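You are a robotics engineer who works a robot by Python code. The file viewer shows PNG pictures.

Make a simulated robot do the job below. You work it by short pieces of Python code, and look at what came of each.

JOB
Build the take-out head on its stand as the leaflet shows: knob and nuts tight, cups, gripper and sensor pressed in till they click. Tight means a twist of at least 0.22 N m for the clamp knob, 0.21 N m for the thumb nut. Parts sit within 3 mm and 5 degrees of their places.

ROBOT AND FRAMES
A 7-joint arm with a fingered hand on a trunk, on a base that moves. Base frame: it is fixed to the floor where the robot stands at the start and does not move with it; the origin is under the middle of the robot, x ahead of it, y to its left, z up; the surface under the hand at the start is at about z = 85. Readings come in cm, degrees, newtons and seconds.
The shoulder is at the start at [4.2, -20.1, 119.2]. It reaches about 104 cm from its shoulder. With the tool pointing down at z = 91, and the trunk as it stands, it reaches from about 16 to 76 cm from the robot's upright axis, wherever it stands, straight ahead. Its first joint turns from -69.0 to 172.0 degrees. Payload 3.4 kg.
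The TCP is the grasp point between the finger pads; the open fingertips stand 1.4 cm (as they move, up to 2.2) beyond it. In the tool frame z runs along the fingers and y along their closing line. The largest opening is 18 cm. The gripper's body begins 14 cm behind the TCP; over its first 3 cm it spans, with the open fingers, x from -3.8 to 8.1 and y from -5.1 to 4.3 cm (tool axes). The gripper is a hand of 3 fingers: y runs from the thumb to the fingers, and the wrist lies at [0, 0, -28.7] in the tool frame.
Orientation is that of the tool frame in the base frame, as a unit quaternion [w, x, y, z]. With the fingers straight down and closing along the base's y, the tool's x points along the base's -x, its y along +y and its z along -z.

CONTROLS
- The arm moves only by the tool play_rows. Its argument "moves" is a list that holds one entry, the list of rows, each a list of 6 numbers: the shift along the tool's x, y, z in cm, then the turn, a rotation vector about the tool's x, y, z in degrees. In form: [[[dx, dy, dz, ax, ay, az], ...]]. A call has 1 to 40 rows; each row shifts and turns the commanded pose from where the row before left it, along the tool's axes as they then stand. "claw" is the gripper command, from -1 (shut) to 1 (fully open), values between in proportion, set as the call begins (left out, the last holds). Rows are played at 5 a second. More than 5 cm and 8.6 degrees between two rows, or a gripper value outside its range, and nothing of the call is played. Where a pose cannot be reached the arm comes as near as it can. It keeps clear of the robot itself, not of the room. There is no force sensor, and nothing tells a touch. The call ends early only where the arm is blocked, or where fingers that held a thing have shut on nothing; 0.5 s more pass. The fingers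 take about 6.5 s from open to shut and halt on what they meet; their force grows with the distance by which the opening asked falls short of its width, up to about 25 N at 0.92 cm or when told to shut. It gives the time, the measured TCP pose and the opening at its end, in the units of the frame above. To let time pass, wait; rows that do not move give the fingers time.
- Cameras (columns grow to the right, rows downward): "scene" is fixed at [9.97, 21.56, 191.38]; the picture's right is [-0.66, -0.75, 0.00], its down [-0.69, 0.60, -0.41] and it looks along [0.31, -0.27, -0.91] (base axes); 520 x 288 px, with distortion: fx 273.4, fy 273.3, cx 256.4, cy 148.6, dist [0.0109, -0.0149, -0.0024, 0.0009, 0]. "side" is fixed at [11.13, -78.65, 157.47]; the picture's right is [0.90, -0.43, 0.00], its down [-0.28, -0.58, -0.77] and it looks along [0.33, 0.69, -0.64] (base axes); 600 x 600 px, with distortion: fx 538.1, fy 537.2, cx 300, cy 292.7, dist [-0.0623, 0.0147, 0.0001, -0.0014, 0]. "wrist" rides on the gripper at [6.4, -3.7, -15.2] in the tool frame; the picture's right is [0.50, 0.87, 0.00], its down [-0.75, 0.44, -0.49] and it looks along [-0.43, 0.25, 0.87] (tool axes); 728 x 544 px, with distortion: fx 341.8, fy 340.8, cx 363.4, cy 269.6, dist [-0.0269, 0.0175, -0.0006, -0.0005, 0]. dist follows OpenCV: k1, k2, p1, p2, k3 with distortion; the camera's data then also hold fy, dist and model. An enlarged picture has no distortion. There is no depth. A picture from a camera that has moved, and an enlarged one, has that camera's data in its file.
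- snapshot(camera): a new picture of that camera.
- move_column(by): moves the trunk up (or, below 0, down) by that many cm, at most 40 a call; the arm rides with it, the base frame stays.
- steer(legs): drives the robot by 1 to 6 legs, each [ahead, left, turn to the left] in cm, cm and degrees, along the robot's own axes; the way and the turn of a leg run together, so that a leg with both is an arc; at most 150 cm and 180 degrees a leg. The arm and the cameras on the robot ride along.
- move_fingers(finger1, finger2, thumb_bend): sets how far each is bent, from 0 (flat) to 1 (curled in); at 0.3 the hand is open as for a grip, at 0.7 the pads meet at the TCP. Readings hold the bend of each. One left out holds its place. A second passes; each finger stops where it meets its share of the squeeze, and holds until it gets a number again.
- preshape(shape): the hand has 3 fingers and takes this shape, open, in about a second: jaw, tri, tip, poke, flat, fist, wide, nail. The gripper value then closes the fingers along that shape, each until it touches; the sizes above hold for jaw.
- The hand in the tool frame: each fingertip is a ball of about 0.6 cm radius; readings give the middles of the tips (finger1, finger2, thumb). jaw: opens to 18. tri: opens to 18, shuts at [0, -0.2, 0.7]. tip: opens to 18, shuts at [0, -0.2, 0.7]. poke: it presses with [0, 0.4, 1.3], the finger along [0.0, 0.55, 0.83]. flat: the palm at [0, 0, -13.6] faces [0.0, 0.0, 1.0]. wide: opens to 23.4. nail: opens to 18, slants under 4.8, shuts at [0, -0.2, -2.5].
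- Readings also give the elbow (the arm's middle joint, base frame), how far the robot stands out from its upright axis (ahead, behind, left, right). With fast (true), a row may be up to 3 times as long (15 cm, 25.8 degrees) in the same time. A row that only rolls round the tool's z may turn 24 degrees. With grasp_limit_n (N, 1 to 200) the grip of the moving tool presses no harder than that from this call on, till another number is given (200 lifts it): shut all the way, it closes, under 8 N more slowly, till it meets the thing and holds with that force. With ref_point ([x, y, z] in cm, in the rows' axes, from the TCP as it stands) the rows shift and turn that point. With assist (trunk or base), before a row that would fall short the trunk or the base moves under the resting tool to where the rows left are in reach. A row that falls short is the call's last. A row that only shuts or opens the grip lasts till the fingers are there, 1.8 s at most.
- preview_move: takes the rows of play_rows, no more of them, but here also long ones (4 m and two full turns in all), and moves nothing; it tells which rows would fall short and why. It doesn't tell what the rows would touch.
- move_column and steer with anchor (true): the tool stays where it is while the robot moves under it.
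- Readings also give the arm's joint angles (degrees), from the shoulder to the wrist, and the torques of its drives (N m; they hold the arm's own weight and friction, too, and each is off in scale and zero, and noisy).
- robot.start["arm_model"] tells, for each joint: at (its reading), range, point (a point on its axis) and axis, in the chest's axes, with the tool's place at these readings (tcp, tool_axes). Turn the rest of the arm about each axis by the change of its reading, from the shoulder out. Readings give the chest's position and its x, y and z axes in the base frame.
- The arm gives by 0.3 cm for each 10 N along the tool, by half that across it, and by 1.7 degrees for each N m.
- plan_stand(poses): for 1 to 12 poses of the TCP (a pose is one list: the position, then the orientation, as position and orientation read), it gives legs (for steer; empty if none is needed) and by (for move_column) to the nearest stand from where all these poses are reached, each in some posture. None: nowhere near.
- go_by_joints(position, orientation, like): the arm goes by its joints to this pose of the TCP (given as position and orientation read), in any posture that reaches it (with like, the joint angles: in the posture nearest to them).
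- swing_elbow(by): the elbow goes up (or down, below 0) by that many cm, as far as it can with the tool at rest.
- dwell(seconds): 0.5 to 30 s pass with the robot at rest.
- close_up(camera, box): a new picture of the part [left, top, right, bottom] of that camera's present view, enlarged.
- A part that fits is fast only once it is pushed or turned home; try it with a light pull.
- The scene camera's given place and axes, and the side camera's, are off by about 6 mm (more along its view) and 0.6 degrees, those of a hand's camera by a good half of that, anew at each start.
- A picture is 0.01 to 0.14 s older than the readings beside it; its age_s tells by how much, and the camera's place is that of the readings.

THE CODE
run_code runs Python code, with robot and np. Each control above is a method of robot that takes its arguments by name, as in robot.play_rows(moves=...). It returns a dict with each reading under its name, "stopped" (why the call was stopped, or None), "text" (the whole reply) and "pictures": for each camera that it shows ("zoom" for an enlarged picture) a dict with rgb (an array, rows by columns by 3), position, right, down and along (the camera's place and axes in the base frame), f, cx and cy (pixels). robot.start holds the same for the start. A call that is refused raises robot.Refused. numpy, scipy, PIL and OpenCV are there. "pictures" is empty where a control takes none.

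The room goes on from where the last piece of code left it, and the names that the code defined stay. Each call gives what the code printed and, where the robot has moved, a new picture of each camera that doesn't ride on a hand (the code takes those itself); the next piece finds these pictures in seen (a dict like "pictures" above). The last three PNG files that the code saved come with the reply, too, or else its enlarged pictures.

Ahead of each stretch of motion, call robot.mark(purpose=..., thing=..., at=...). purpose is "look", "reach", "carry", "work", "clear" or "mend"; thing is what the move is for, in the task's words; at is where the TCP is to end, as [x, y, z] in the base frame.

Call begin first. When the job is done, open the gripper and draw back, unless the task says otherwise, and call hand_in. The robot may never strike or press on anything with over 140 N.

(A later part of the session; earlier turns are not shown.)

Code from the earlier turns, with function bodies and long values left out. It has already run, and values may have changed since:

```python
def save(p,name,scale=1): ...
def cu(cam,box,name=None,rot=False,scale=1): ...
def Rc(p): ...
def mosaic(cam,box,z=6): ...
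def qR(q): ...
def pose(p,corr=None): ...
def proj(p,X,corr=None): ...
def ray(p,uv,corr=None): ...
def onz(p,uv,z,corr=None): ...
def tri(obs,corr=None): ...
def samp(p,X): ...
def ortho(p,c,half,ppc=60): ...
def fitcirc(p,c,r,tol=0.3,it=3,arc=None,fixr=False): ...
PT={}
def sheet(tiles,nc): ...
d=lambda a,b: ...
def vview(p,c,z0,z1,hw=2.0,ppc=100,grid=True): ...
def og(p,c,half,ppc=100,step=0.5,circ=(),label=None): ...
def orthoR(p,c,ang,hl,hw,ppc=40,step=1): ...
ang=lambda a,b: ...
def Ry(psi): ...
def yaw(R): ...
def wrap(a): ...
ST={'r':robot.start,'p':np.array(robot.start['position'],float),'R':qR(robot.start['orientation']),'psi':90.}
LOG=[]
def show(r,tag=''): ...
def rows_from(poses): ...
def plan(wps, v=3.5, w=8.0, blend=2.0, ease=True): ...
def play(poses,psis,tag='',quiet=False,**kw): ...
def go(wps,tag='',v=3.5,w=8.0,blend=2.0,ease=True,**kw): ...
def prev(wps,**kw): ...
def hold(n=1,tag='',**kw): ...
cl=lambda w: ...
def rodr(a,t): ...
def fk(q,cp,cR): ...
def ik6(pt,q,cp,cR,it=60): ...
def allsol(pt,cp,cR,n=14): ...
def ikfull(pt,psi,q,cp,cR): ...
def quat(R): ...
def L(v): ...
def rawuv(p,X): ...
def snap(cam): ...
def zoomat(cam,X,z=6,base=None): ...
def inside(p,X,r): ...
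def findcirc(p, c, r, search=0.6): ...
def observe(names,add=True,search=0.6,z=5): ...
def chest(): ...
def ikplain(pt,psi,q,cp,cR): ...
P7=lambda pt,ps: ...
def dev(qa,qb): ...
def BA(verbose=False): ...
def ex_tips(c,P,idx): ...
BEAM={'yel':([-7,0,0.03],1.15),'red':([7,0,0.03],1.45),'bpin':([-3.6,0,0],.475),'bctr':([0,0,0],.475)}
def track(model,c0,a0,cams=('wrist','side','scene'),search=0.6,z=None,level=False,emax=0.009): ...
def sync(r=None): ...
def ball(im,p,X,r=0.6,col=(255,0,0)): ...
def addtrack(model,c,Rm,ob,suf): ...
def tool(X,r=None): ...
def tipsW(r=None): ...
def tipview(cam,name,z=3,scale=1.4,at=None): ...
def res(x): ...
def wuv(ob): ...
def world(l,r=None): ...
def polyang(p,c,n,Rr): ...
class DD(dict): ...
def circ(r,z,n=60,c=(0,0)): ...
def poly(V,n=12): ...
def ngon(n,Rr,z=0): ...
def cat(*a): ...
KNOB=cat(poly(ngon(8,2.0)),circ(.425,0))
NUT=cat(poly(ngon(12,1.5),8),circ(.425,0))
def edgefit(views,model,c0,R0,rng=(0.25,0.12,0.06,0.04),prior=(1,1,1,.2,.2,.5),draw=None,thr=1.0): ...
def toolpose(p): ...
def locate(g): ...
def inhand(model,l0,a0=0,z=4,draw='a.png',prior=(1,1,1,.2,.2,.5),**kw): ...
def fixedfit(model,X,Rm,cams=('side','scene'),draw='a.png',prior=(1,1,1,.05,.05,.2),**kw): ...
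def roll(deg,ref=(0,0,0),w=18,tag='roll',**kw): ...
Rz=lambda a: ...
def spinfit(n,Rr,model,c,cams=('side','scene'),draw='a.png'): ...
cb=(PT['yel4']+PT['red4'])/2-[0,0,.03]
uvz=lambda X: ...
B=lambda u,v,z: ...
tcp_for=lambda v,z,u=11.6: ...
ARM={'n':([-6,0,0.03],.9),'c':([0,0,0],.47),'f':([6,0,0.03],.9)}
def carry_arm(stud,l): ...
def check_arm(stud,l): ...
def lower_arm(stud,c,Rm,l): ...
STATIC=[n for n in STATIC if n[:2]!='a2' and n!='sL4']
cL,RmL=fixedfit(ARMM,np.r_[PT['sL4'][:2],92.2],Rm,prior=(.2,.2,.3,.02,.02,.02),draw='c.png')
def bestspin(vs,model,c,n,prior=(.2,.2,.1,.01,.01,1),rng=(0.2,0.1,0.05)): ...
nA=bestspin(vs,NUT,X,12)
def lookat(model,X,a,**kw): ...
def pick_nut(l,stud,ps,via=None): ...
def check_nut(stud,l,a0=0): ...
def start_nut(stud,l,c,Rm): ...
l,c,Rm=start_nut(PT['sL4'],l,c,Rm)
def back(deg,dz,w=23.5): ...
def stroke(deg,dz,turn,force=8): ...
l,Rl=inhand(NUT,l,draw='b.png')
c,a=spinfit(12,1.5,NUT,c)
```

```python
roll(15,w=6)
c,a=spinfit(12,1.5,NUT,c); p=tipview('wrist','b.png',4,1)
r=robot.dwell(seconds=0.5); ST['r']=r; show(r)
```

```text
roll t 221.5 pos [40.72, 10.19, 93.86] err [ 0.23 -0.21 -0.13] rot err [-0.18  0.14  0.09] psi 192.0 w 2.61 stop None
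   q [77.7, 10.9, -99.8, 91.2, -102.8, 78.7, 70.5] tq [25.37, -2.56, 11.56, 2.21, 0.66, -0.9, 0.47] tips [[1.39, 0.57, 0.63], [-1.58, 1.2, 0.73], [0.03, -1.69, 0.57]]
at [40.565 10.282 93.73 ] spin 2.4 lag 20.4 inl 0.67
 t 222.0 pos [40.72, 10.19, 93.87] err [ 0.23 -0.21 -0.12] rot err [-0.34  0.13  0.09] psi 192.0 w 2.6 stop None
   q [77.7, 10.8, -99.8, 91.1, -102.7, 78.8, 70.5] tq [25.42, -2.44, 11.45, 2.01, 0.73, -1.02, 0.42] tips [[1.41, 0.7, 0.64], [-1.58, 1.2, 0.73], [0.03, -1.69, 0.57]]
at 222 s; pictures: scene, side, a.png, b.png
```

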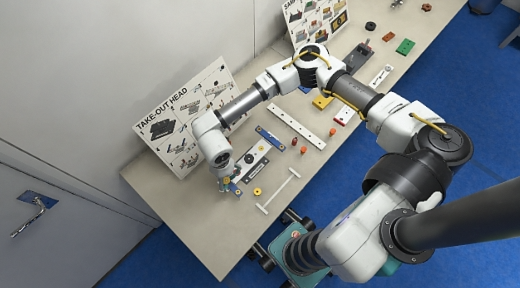

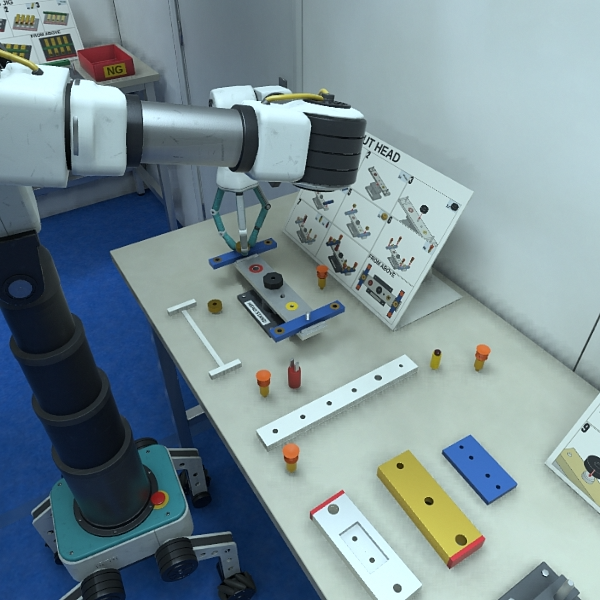

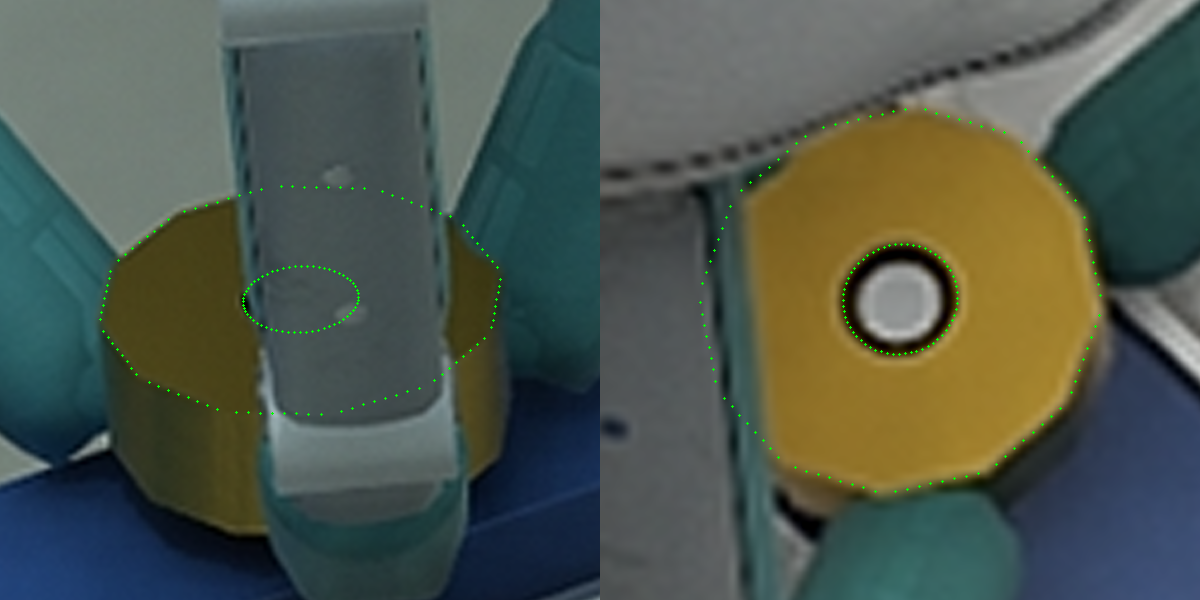

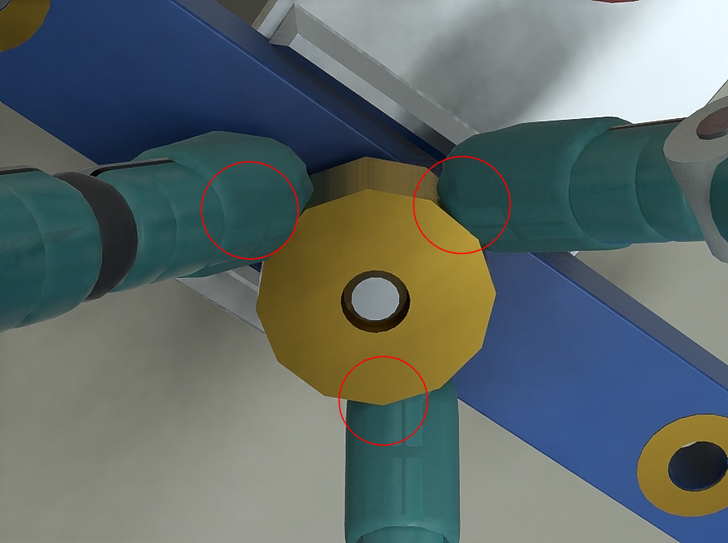

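```python
roll(12,w=4,grasp_limit_n=24)
c,a=spinfit(12,1.5,NUT,c); p=tipview('wrist','b.png',4,1)
```

```text
roll t 224.2 pos [42.4, 10.32, 93.81] err [ 1.91 -0.08 -0.18] rot err [-0.08 -1.05 -0.97] psi 180.0 w 0.26 stop stopped in row 4: the held thing left the tool; the commanded pose is now the measured one
   q [77.3, 11.1, -98.7, 90.1, -104.2, 79.0, 82.5] tq [18.7, -4.22, 8.05, 8.24, 4.7, 0.98, 0.2] tips [[-1.94, -0.53, -0.46], [0.15, -2.07, -0.22], [-0.03, -0.05, 0.21]]
time: 224.2
position: [42.4, 10.32, 93.81]
orientation: [0.006, -0.701, 0.713, -0.007]
width: 0.26
shape: jaw
bend: [0.78, 0.76, 0.78]
fingertips: [[-1.94, -0.53, -0.46], [0.15, -2.07, -0.22], [-0.03, -0.05, 0.21]]
joint angles: [77.3, 11.1, -98.7, 90.1, -104.2, 79.0, 82.5]
joint torques: [18.7, -4.22, 8.05, 8.24, 4.7, 0.98, 0.2]
elbow: [39.33, -24.2, 130.44]
joints allow a turn about the tool's z of: [90.0, -250.0]
trunk travel left (down, up): [-49.9, 4.3]
robot x, y, heading: [-0.18, -0.12, 0.1]
stands out: [52.7, 25.5, 23.7, 31.2]
chest position: [0.85, -0.21, 139.29]
chest axes: [[1.0, 0.0, -0.0067], [0.0, 1.0, 0.0012], [0.0067, -0.0012, 1.0]]
stopped in row 4: the held thing left the tool; the commanded pose is now the measured one
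Traceback (most recent call last):
  File "code85", line 2, in <module>
    roll(12,w=4,grasp_limit_n=24)
    ~~~~^^^^^^^^^^^^^^^^^^^^^^^^^
  File "code56", line 13, in roll
    if r['stopped']: print(r['text']); raise RuntimeError('stopped')
                                       ^^^^^^^^^^^^^^^^^^^^^^^^^^^^^
RuntimeError: stopped
at 224 s; pictures: scene, side
```

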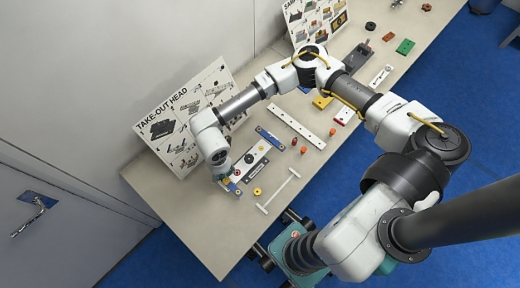

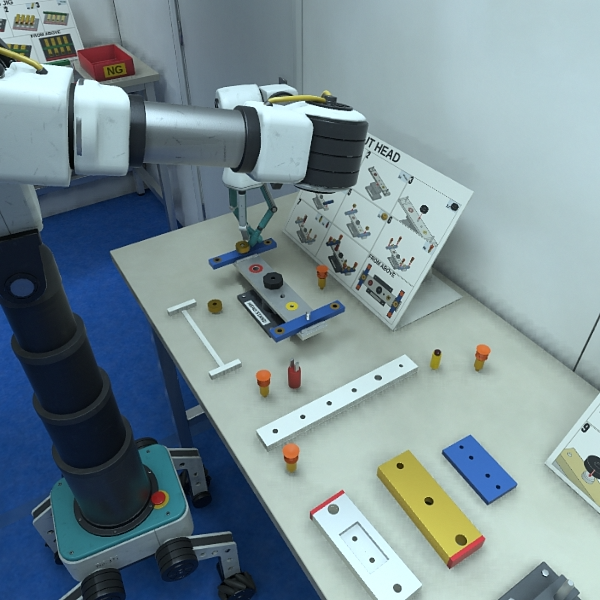

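```python
W=snap('wrist'); print(toolpose(W)[0])
p=tipview('wrist','a.png',2.5,1.3,at=c); p=tipview('side','b.png',6,1.6,at=c+[0,0,2])
c,a=spinfit(12,1.5,NUT,c,draw='c.png')
```

```text
[42.25871352 10.20415871 93.69457366]
at [40.536 10.294 93.728] spin 27.5 lag 27.5 inl 0.81
at 224 s; pictures: a.png, b.png, c.png
```

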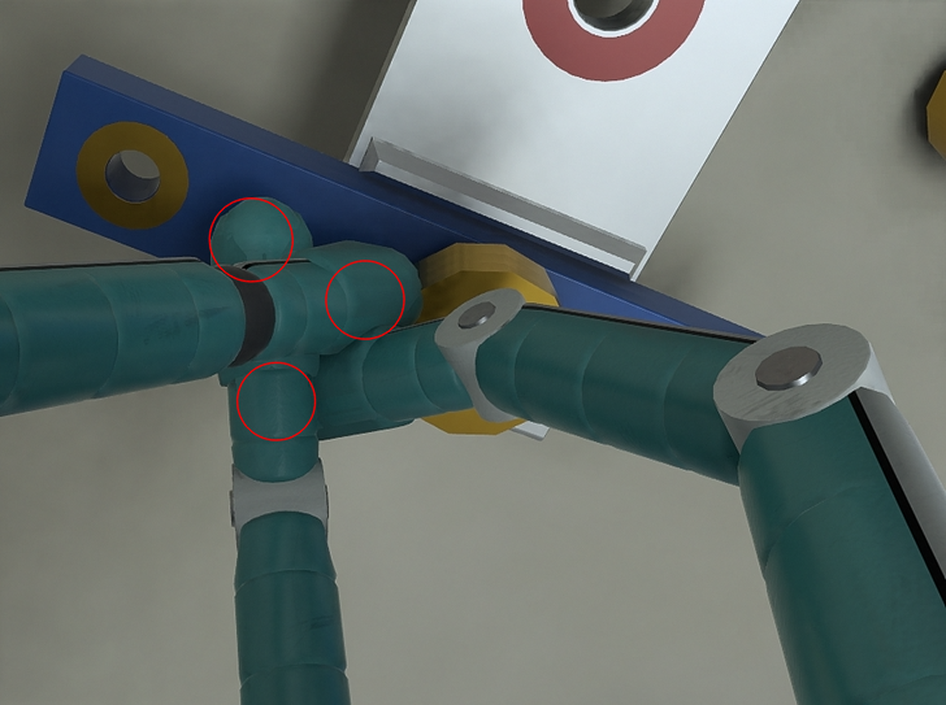

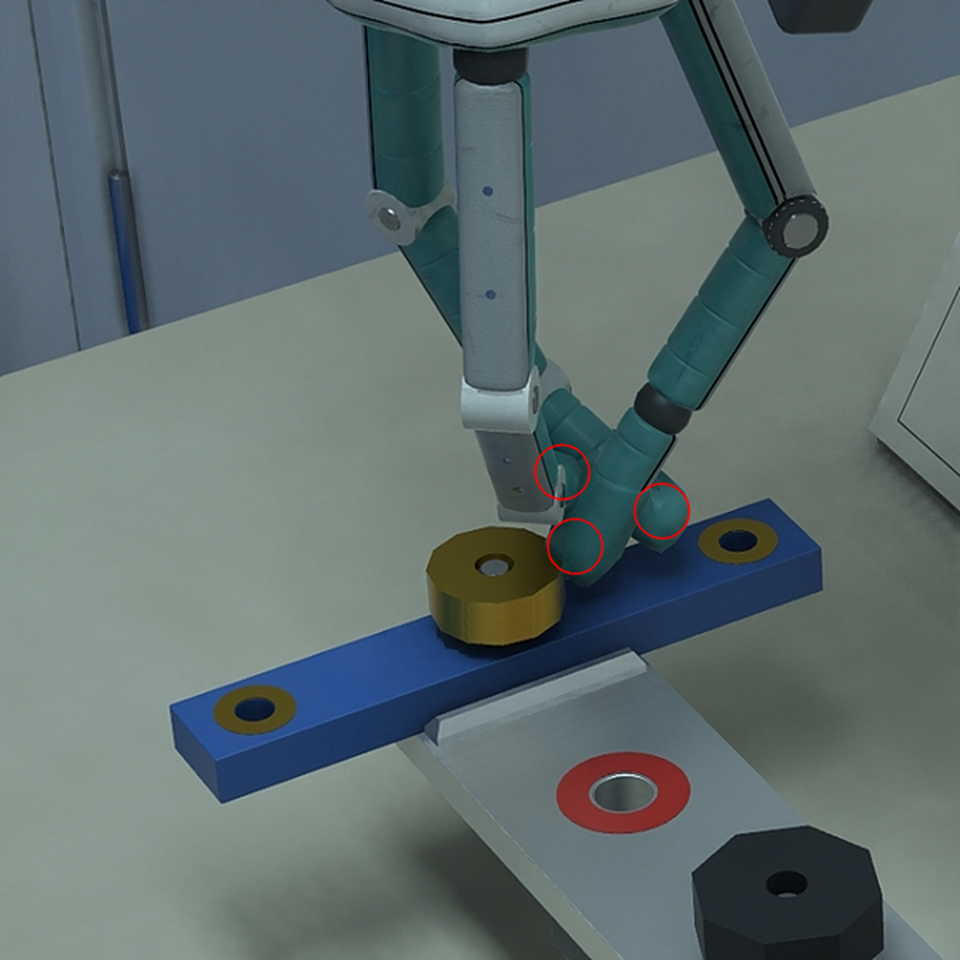

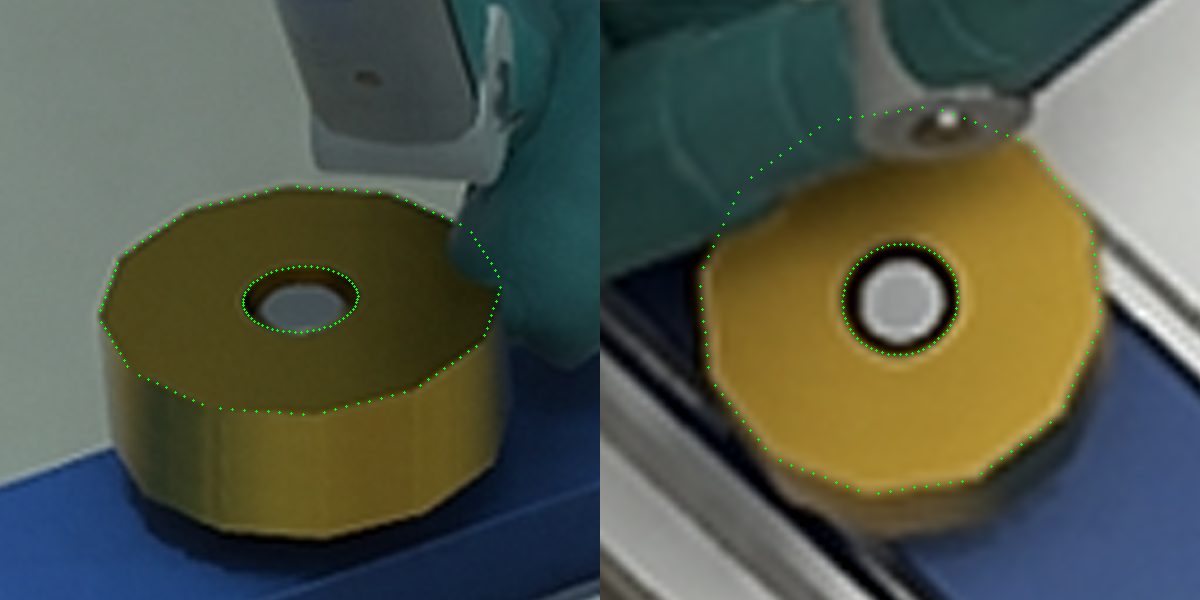

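```python
sync(); p0=ST['p'].copy()
robot.mark(purpose='mend',thing='hand off the thumb nut',at=L(p0+[0,0,4]))
go([(p0+[0.3,0,1.5],ST['psi'],[0,-0.5,0]),(p0+[-0.5,-0.5,4.5],190)],'off',v=1.0,claw=cl(4.4),grasp_limit_n=8)
save(snap('wrist'),'b.png')
cNL,aNL=spinfit(12,1.5,NUT,c,draw='c.png')
cK,aK=spinfit(8,2,KNOB,np.r_[PT['stud'][:2],93.04],draw='a.png')
```

```text
off t 226.7 pos [41.19, 9.82, 98.31] err [-0.71  0.    0.  ] rot err [0.06 0.25 0.71] psi 190.0 w 4.42 stop None
   q [80.7, 12.3, -96.8, 93.5, -99.7, 81.9, 71.8] tq [22.38, -1.17, 9.14, 2.22, 0.92, -0.05, 0.14] tips [[2.5, 1.46, 0.68], [-2.42, 1.42, 0.73], [0.04, -2.75, 0.66]]
at [40.557 10.284 93.758] spin 27.9 lag 17.9 inl 0.81
at [42.061 -2.092 93.065] spin 30.7 lag 20.7 inl 0.91
at 227 s; pictures: scene, side, b.png, c.png, a.png
```

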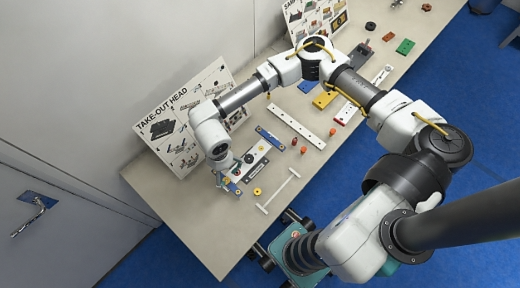

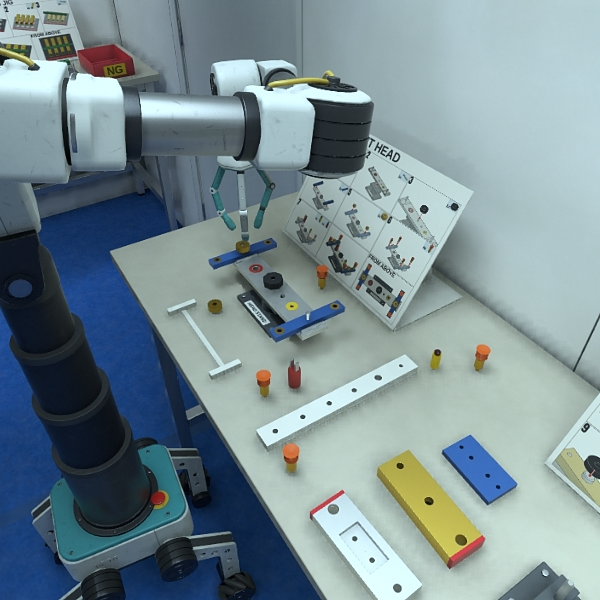

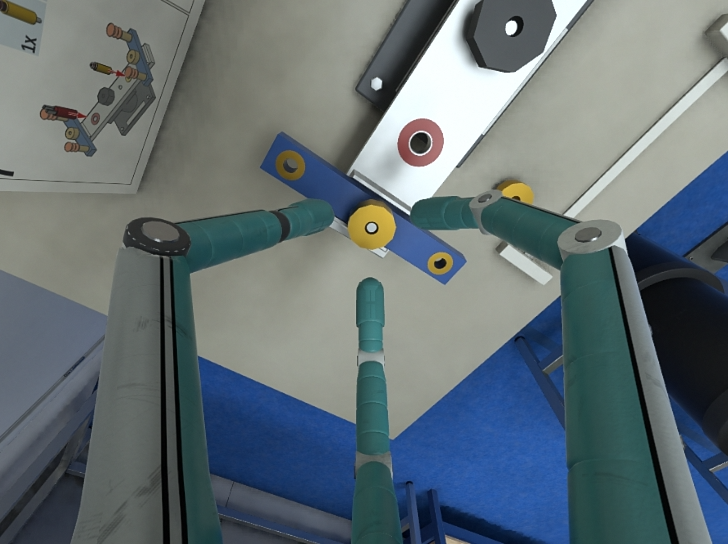

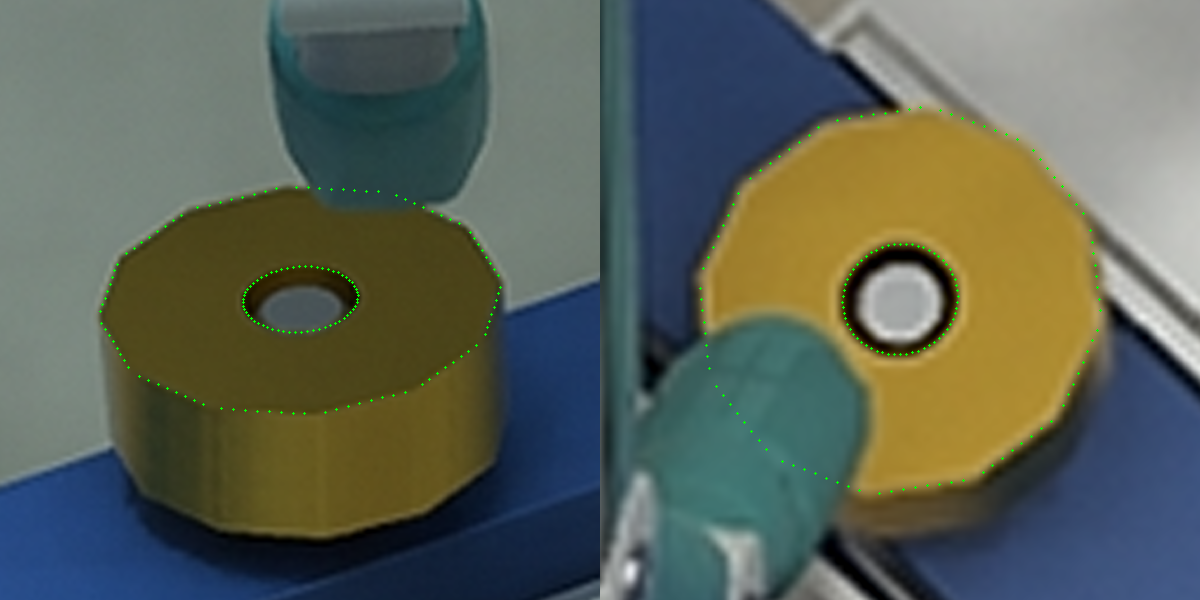

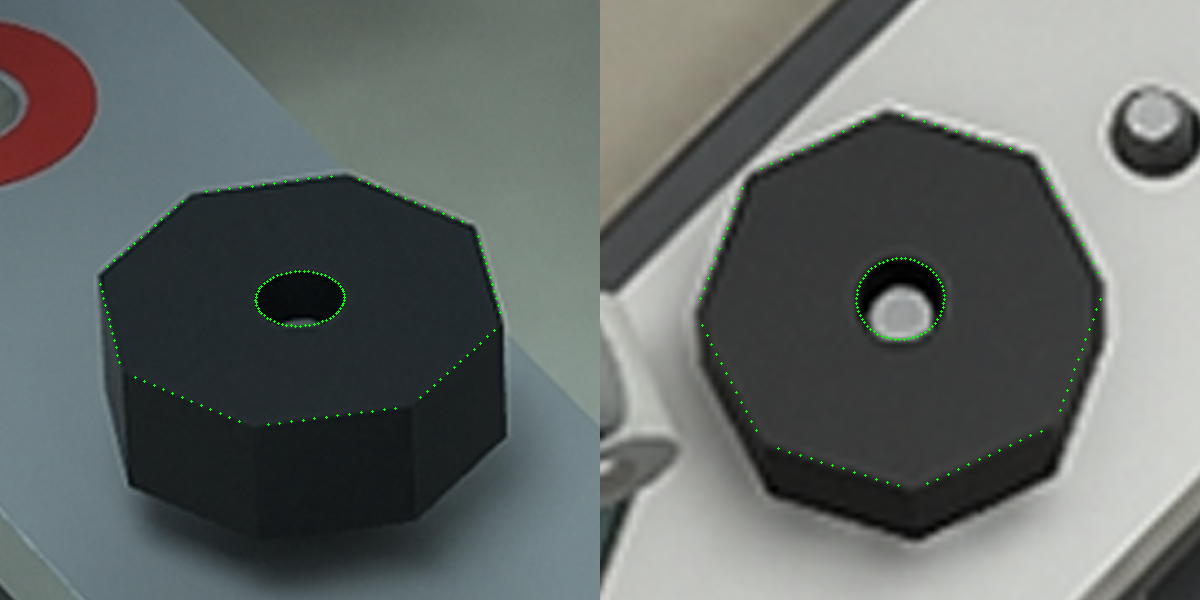

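```python
STATIC=[n for n in STATIC if not n.endswith('4') or n in('w4','b4','c4')]
BEAM5={k:v for k,v in BEAM.items() if k in('yel','red','sR','sL')}
cb,Rb,ob=track(BEAM5,cb,96.6,search=0.25,level=True); addtrack(BEAM5,cb,Rb,ob,'5')
ARM2={k:v for k,v in ARM.items() if k!='c'}
cL,RL,ob=track(ARM2,cL,6.6,search=0.25,level=True); addtrack(ARM2,cL,RL,ob,'L5')
g=observe(STATIC,z=3.5); BA()
STATIC+=[n for n in ['yel5','red5','nL5','fL5'] if n in PT]
g=observe(STATIC,z=3.5,add=False); Tt=locate(g)
ST.update(p=Tt.copy(),R=ST['true'][1].copy(),psi=ST['psi']+wrap(yaw(ST['true'][1])-ST['psi']))
print(PT['sR5'],PT['sR4'])
vs=[zoomat('side',nA[0]),zoomat('scene',nA[0])]; nA=bestspin(vs,NUT,nA[0],12); print(nA)
na=nA[0]; psi=270+nA[1]
robot.mark(purpose='reach',thing='second thumb nut',at=L([na[0],na[1],86.62]))
go([([na[0]+.3,na[1]+.1,97],psi-12),([na[0],na[1],93.5],psi),([na[0],na[1],89],psi)],'tonut',v=2.5,w=8.3)
g=observe(STATIC,z=3.5); Tt=locate(g)
l,Rl=lookat(NUT,na,nA[1],prior=(.3,.3,.1,.01,.01,.1))
p=tipview('side','b.png',5,1.3)
```

```text
centre [42.   -2.13 90.95] angle 96.64 slope -0.00
   [('red', 'wrist', [-0.03, -0.1]), ('sL', 'wrist', [-0.03, -0.12]), ('yel', 'side', [-0.0, 0.01]), ('red', 'side', [-0.01, -0.0]), ('sR', 'side', [-0.0, 0.0]), ('sL', 'side', [0.0, -0.0]), ('yel', 'scene', [-0.01, 0.01]), ('red', 'scene', [-0.0, 0.0]), ('sR', 'scene', [0.01, -0.01]), ('sL', 'scene', [0.01, 0.0])]
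centre [40.6  10.27 92.13] angle 6.24 slope -0.00
   [('n', 'wrist', [-0.03, -0.11]), ('f', 'wrist', [-0.05, -0.14]), ('n', 'side', [-0.0, 0.01]), ('f', 'side', [0.0, 0.0]), ('n', 'scene', [0.0, 0.0]), ('f', 'scene', [0.0, 0.01])]
seen {}
scene [-0.2   0.01 -0.6 ] [-0.36 -0.04 -0.18] sd [0.1  0.08 0.07]
side [-0.11 -0.26 -0.36] [0.22 0.02 0.28] sd [0.09 0.05 0.06]
wrist [-0.42  0.09  0.16] [ 0.25  0.16 -0.  ] sd [0.02 0.03 0.04]
 view 158.6 [-0.01 -0.   -0.01] [ 0.    0.   -0.02]
 view 168.2 [0.04 0.03 0.01] [-0.03  0.04 -0.05]
 view 170.9 [-0.04 -0.08 -0.01] [ 0.01 -0.08  0.01]
 view 176.5 [0.05 0.02 0.01] [ 0.01 -0.04  0.02]
 view 182.7 [-0.01 -0.   -0.01] [ 0.05 -0.03  0.02]
 view 184.4 [-0.03 -0.    0.04] [-0.12  0.   -0.02]
 view 185.5 [ 0.02 -0.    0.09] [-0.06 -0.03  0.09]
 view 226.7 [0.02 0.07 0.03] [ 0.09 -0.02  0.03]
resid 0.26 [('a2n', 60.3, 2.5), ('a1n', 19.1, 1.4), ('a1f', 123.9, 1.4), ('w2', 64.2, 1.3)]
seen {'red5': [-0.02, -0.1], 'nL5': [-0.0, -0.11], 'fL5': [-0.02, -0.12]}
true TCP [41.18  9.75 98.3 ] true-reading [0.02 0.1  0.03] true-cmd [-0.72 -0.07 -0.01] rot true-cmd [0.05 0.18 0.65] worst 1.5
[ 43.41965573 -14.55229161  93.66456155] [ 43.44589774 -14.55682052  93.66830411]
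(array([31.12558539,  2.98879466, 86.56333953]), np.float64(15.113514695197942), np.float64(1.0))
tonut t 230.3 pos [31.06, 2.99, 89.18] err [-0.07  0.    0.18] rot err [-0.05  0.34 -0.17] psi 285.1 w 4.42 stop None
   q [77.9, 18.4, -110.9, 109.8, -110.1, 71.6, -8.2] tq [19.51, -0.16, 7.88, 3.42, 0.83, -0.18, 0.07] tips [[2.5, 1.46, 0.68], [-2.42, 1.42, 0.73], [0.04, -2.75, 0.66]]
seen {'nL5': [0.02, -0.0]}
true TCP [31.01  2.86 89.05] true-reading [-0.02  0.    0.  ] true-cmd [-0.12 -0.13  0.05] rot true-cmd [ 0.05  0.21 -0.11] worst 0.3
in tool [ 0.176 -0.123  2.54 ] axis tilt deg [-0.14  0.08] spin -179.1 inliers 1.00
at 230 s; pictures: scene, side, a.png, b.png
```

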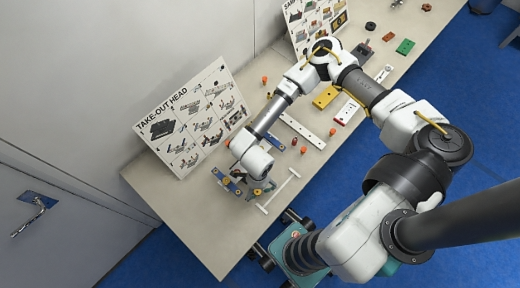

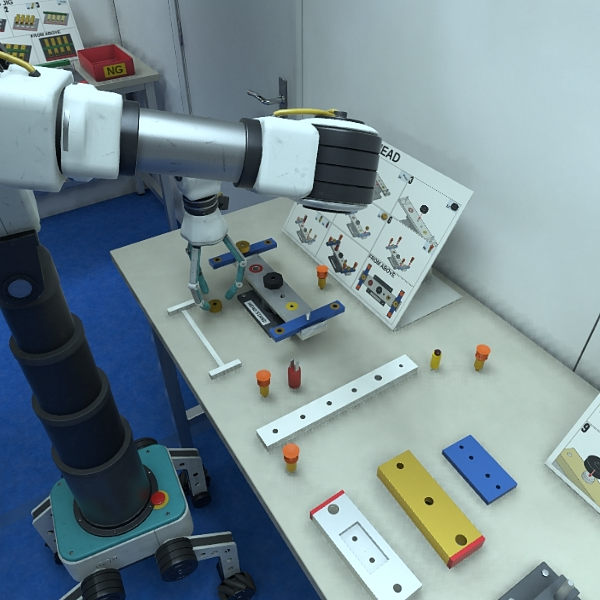

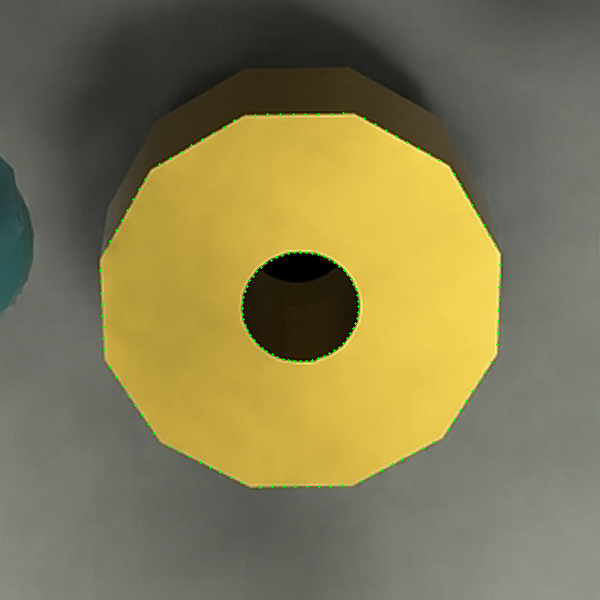

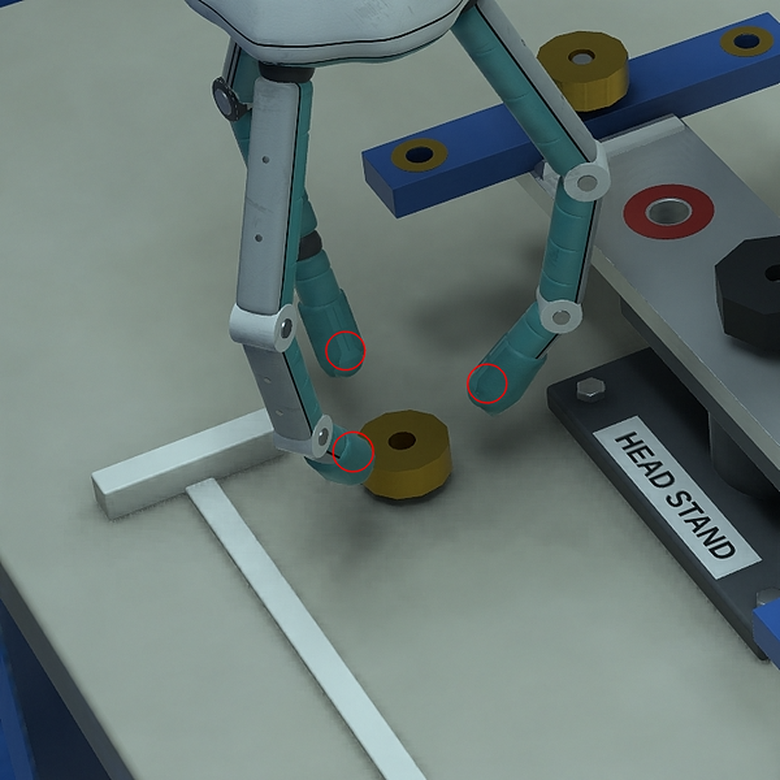

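```python
sR=PT['sR5'].copy()
l,c,Rm=pick_nut(l,sR,402.)
assert np.linalg.norm((c-sR)[:2])<0.35
l,c,Rm=start_nut(sR,l,c,Rm)
```

```text
down t 231.7 pos [31.22, 3.11, 86.63] err [-0.04 -0.04  0.13] rot err [-0.05  0.34 -0.3 ] psi 285.1 w 4.42 stop None
   q [75.6, 17.6, -112.0, 107.0, -112.0, 70.1, -8.8] tq [19.24, -0.93, 7.4, 3.88, 0.81, -0.11, 0.13] tips [[2.5, 1.46, 0.68], [-2.42, 1.42, 0.73], [0.04, -2.75, 0.66]]
close t 233.3 pos [31.22, 3.09, 86.61] err [-0.04 -0.06  0.11] rot err [-0.05  0.34 -0.3 ] psi 285.1 w 2.6 stop None
   q [75.6, 17.6, -112.0, 107.0, -112.1, 70.1, -8.8] tq [20.17, -0.86, 8.03, 4.18, 0.91, -0.07, 0.15] tips [[1.72, 1.04, 0.7], [-1.58, 1.03, 0.72], [-0.03, -1.72, 0.75]]
in tool [ 0.056  0.221 -0.028] axis tilt deg [0.34 1.53] spin 1.1 inliers 1.00
carry t 237.5 pos [43.26, -14.75, 95.75] err [-0.03 -0.01  0.1 ] rot err [-0.41 -0.07  0.1 ] psi 402.0 w 2.54 stop None
   q [93.7, 43.2, -117.9, 107.0, -95.7, 65.4, -157.5] tq [21.68, -0.35, 8.09, 2.15, 0.79, -0.15, 0.12] tips [[1.72, 1.04, 0.7], [-1.58, 1.03, 0.72], [-0.03, -1.72, 0.75]]
seen {'w1': [-0.08, 0.02], 'w2': [-0.08, 0.02], 'w4': [-0.07, 0.03], 'w5': [-0.06, 0.03], 'w6': [-0.05, 0.03], 'b1': [-0.09, 0.03], 'b2': [-0.08, 0.03], 'b3': [-0.09, 0.04], 'b4': [-0.08, 0.03], 'pin': [-0.06, 0.01], 'c2': [-0.05, 0.03], 'c4': [-0.1, 0.03], 'y1': [-0.07, 0.03], 'yel5': [-0.07, -0.01]}
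true TCP [ 43.13 -14.84  95.8 ] true-reading [ 0.06 -0.01  0.03] true-cmd [-0.16 -0.09  0.15] rot true-cmd [-0.3  -0.01  0.01] worst 1.8
in tool [ 0.047  0.165 -0.015] axis tilt deg [ 0.02 -0.24] spin 0.9 inliers 0.97
wrist: top-stud [-0.2  -0.14  2.15] bottom [-0.19 -0.14  0.55]
fixed fit [ 43.244 -14.7    95.767] tilt [0.1 0.2] spin -46.7 inl 0.94
fixed: top-stud [-0.18 -0.15  2.1 ]
on t 239.4 pos [43.38, -14.75, 94.92] err [-0.08 -0.16  0.24] rot err [-0.41 -0.07  0.1 ] psi 402.0 w 2.51 stop None
   q [92.7, 42.6, -118.0, 106.1, -96.2, 64.7, -157.4] tq [20.66, -0.9, 8.29, 1.79, 0.82, -0.12, 0.12] tips [[1.72, 1.04, 0.7], [-1.58, 1.03, 0.72], [-0.03, -1.72, 0.75]]
seen {'w1': [0.04, 0.03], 'w2': [0.05, 0.03], 'w4': [0.07, 0.03], 'w5': [0.08, 0.03], 'w6': [0.09, 0.03], 'b1': [0.06, 0.05], 'b2': [0.06, 0.05], 'b3': [0.06, 0.05], 'b4': [0.06, 0.05], 'pin': [0.06, -0.01], 'c4': [0.01, 0.06], 'y1': [0.07, 0.04], 'yel5': [0.05, -0.02]}
true TCP [ 43.32 -14.65  94.93] true-reading [-0.08 -0.01  0.05] true-cmd [-0.14 -0.06  0.25] rot true-cmd [-0.27 -0.05 -0.03] worst 1.7
in tool [0.025 0.181 0.002] axis tilt deg [-0.66  0.16] spin 0.8 inliers 0.96
wrist: top-stud [0.02 0.04 1.27] bottom [ 0.01  0.05 -0.33]
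fixed fit [ 43.462 -14.516  94.885] tilt [ 0.5 -0.1] spin -47.2 inl 0.93
fixed: top-stud [0.04 0.04 1.22]
on t 241.1 pos [43.26, -14.51, 94.14] err [-0.17  0.11  0.37] rot err [-0.41 -0.07  0.1 ] psi 402.0 w 2.51 stop None
   q [91.8, 42.4, -118.2, 105.6, -96.9, 64.1, -157.4] tq [18.88, 0.16, 6.95, 1.41, 0.68, 0.1, 0.09] tips [[1.71, 1.06, 0.6], [-1.56, 0.86, 0.66], [-0.03, -1.72, 0.75]]
seen {'w1': [0.03, -0.06], 'w2': [0.01, -0.06], 'w4': [-0.04, -0.06], 'w5': [-0.06, -0.06], 'w6': [-0.08, -0.06], 'b1': [0.03, -0.17], 'b2': [0.03, -0.18], 'b3': [0.03, -0.21], 'b4': [0.04, -0.23], 'pin': [-0.01, 0.05], 'c4': [0.12, -0.11], 'y1': [-0.02, -0.17], 'yel5': [-0.03, 0.02]}
true TCP [ 43.31 -14.68  94.1 ] true-reading [ 0.05 -0.02 -0.07] true-cmd [-0.12 -0.06  0.33] rot true-cmd [-0.25 -0.12 -0.01] worst 2.1
in tool [ 0.05   0.147 -0.09 ] axis tilt deg [-0.26 -0.2 ] spin 0.6 inliers 0.93
wrist: top-stud [-0.03  0.01  0.53] bottom [-0.03  0.02 -1.07]
fixed fit [ 43.412 -14.549  94.135] tilt [ 0.1 -0.1] spin -47.5 inl 0.92
fixed: top-stud [-0.01  0.    0.47]
at 241 s; pictures: scene, side, b.png, a.png
```

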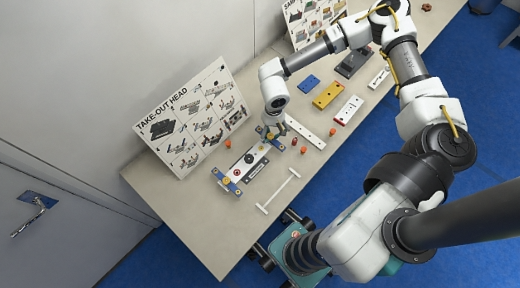

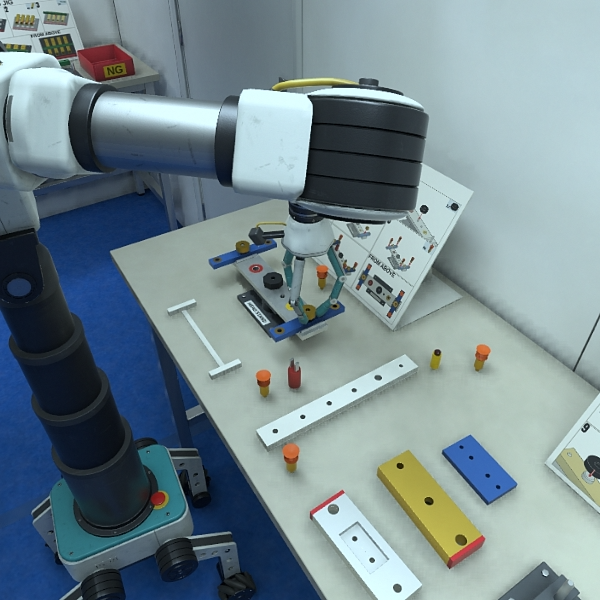

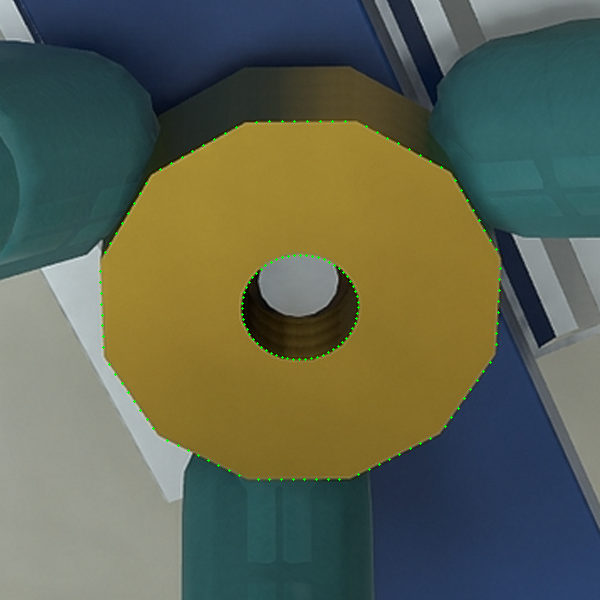

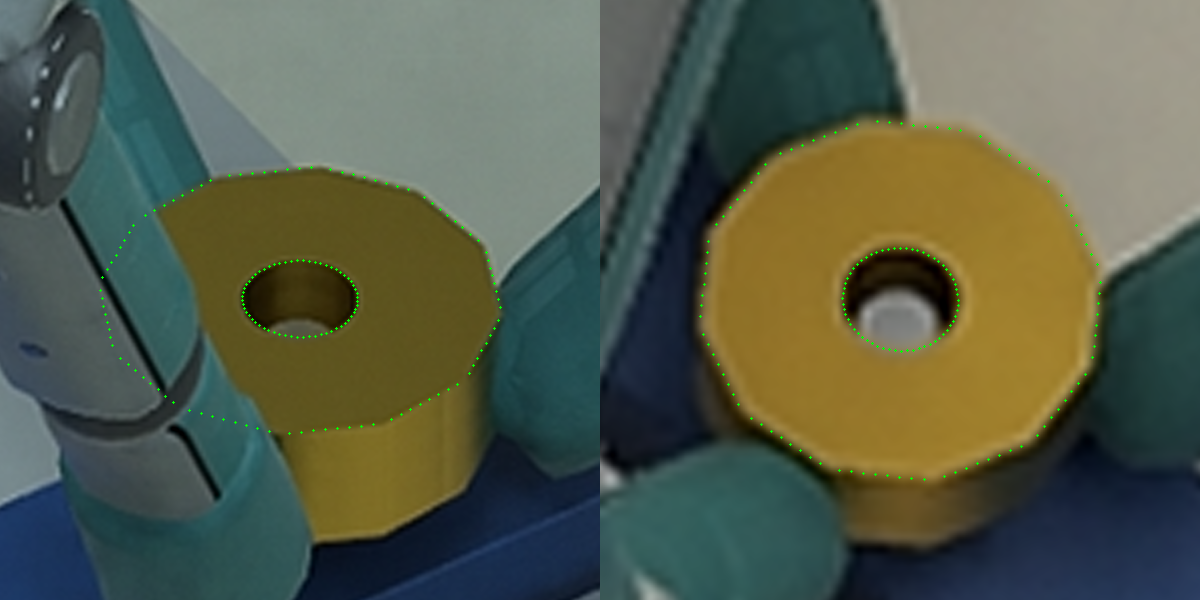

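```python
def back(deg,dz,w=23.5,dw=(0,0,0)):
    n=int(np.ceil(deg/w))+1; sp=np.minimum(1,np.minimum(np.arange(n)+1,n-np.arange(n))/2)
    dW=np.array(dw)+ST['R'][:,2]*dz; dl=(ST['R']@Rz(-(deg-5))).T@dW
    rows=[[0,0,0,0,0,float(-(deg-5)*s/sp.sum())] for s in sp]+[[*map(float,dl),0,0,-5.]]
    r=robot.play_rows(moves=[rows]); ST.update(r=r,p=ST['p']+dW,R=ST['R']@Rz(-deg),psi=ST['psi']+deg); LOG.append(('back',dict(ST))); show(r,'back')
    if r['stopped']: raise RuntimeError(r['text'])
def stroke(deg,dz,turn,force=8,dw=(0,0,0)):
    hold(1,'open',claw=cl(4.2),quiet=True); back(deg,dz,dw=dw); hold(2,'close',claw=-1,grasp_limit_n=force,quiet=True); roll(turn,w=23.5)
robot.mark(purpose='work',thing='second thumb nut',at=L(ST['p']))
ref=np.array([0.047,0.16,0])
roll(330,ref,w=23.5)
l,Rl=inhand(NUT,l,draw='b.png'); c,a=spinfit(12,1.5,NUT,c-[0,0,.11])
```

```text
roll t 245.0 pos [43.36, -14.63, 93.99] err [-0.16  0.01  0.22] rot err [ 0.   0.  -0.3] psi 72.0 w 2.55 stop None
   q [80.5, 46.1, -102.7, 105.9, -102.5, 73.4, 170.8] tq [18.33, 1.32, 7.71, 2.21, 0.81, 0.28, 0.23] tips [[1.61, 1.08, 0.53], [-1.66, 0.91, 0.65], [-0.03, -1.72, 0.75]]
in tool [ 0.01   0.166 -0.09 ] axis tilt deg [0.1 0. ] spin 0.4 inliers 0.93
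at [ 43.41  -14.536  94.02 ] spin 11.5 lag 29.5 inl 0.73
at 245 s; pictures: scene, side, b.png, a.png
```

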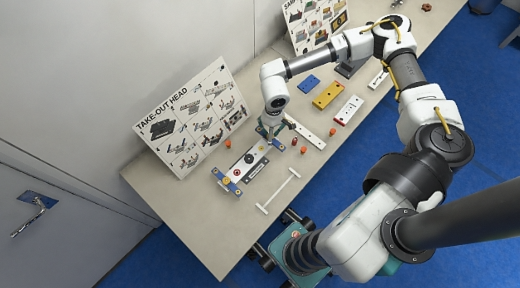

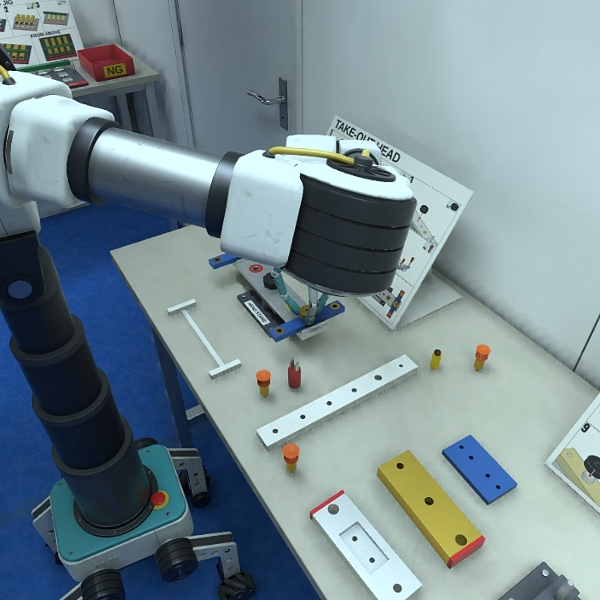

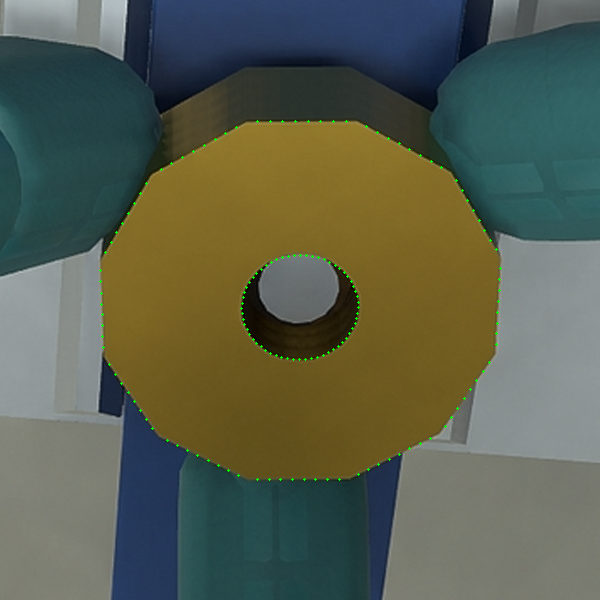

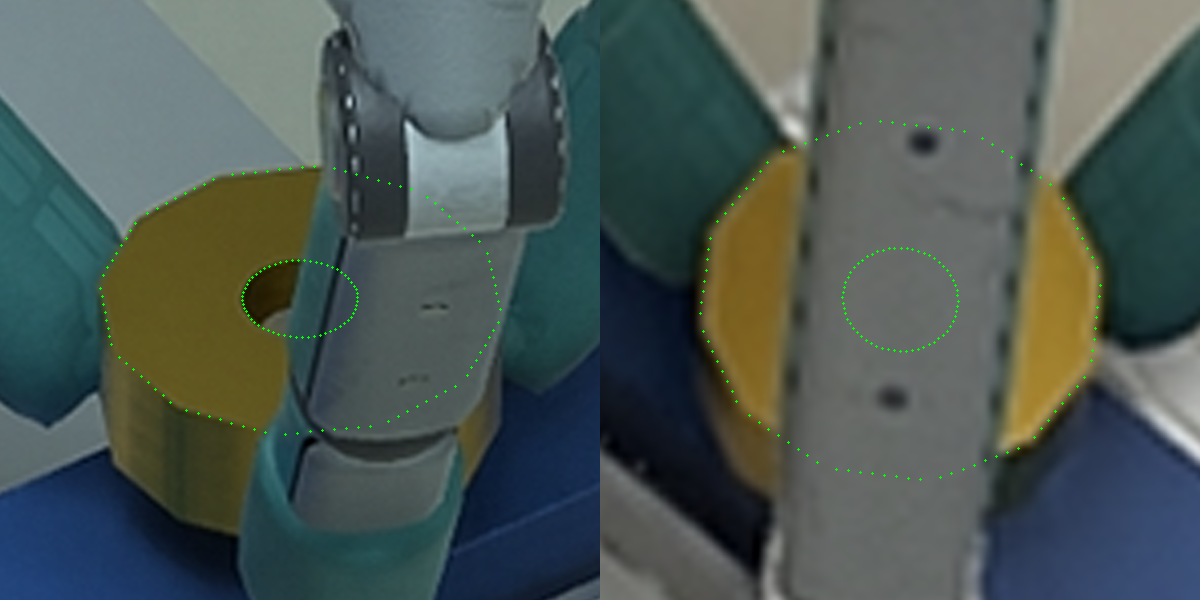

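```python
stroke(332,0.0,330,dw=ST['R']@[0.02,0.16,0])
l,Rl=inhand(NUT,[0,0,-0.05],draw='b.png'); c,a=spinfit(12,1.5,NUT,c-[0,0,.11])
assert c[2]<93.95
stroke(330,0.09,330,dw=ST['R']@[l[0]*.6,l[1]*.6,0])
l,Rl=inhand(NUT,l,draw='b.png'); c,a=spinfit(12,1.5,NUT,c-[0,0,.11])
```

```text
back t 250.0 pos [43.46, -14.48, 93.85] err [-0.09  0.    0.08] rot err [ 0.04  0.11 -0.05] psi 404.0 w 4.28 stop None
   q [92.1, 42.5, -118.3, 105.5, -96.3, 63.8, -159.7] tq [20.32, 0.07, 8.01, 2.03, 0.91, -0.04, 0.11] tips [[2.43, 1.42, 0.74], [-2.3, 1.26, 0.68], [0.0, -2.68, 0.7]]
roll t 256.3 pos [43.55, -14.42, 93.88] err [0.   0.06 0.11] rot err [ 0.15  0.21 -0.33] psi 74.0 w 2.63 stop None
   q [80.1, 46.0, -102.3, 105.7, -102.5, 73.4, 168.5] tq [21.45, 1.14, 9.48, 4.46, 1.62, -0.02, 0.15] tips [[1.62, 0.9, 0.68], [-1.56, 0.89, 0.65], [0.04, -1.78, 0.67]]
in tool [-0.008  0.054 -0.13 ] axis tilt deg [0.29 0.26] spin -0.4 inliers 0.85
at [ 43.406 -14.529  93.907] spin 13.1 lag 29.1 inl 0.72
back t 262.3 pos [43.4, -14.58, 93.79] err [-0.16 -0.13  0.11] rot err [ 0.15  0.06 -0.05] psi 404.0 w 4.2 stop None
   q [92.4, 42.5, -118.5, 105.6, -96.1, 63.7, -159.8] tq [20.49, 0.12, 7.9, 1.91, 0.83, -0.12, 0.1] tips [[2.32, 1.26, 0.68], [-2.29, 1.43, 0.8], [0.04, -2.63, 0.72]]
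roll t 267.5 pos [43.39, -14.58, 93.81] err [-0.17 -0.13  0.13] rot err [ 0.13  0.1  -0.21] psi 74.0 w 2.43 stop None
   q [80.3, 45.8, -102.7, 105.6, -102.5, 73.4, 168.7] tq [20.12, -0.14, 9.47, 3.37, 1.58, -0.18, 0.19] tips [[1.64, 0.89, 0.74], [-1.64, 0.94, 0.72], [0.02, -1.75, 0.74]]
in tool [ 0.     0.042 -0.058] axis tilt deg [0.32 0.07] spin 0.2 inliers 0.93
at [ 43.41  -14.532  93.786] spin 13.6 lag 29.6 inl 0.74
at 268 s; pictures: scene, side, b.png, a.png
```

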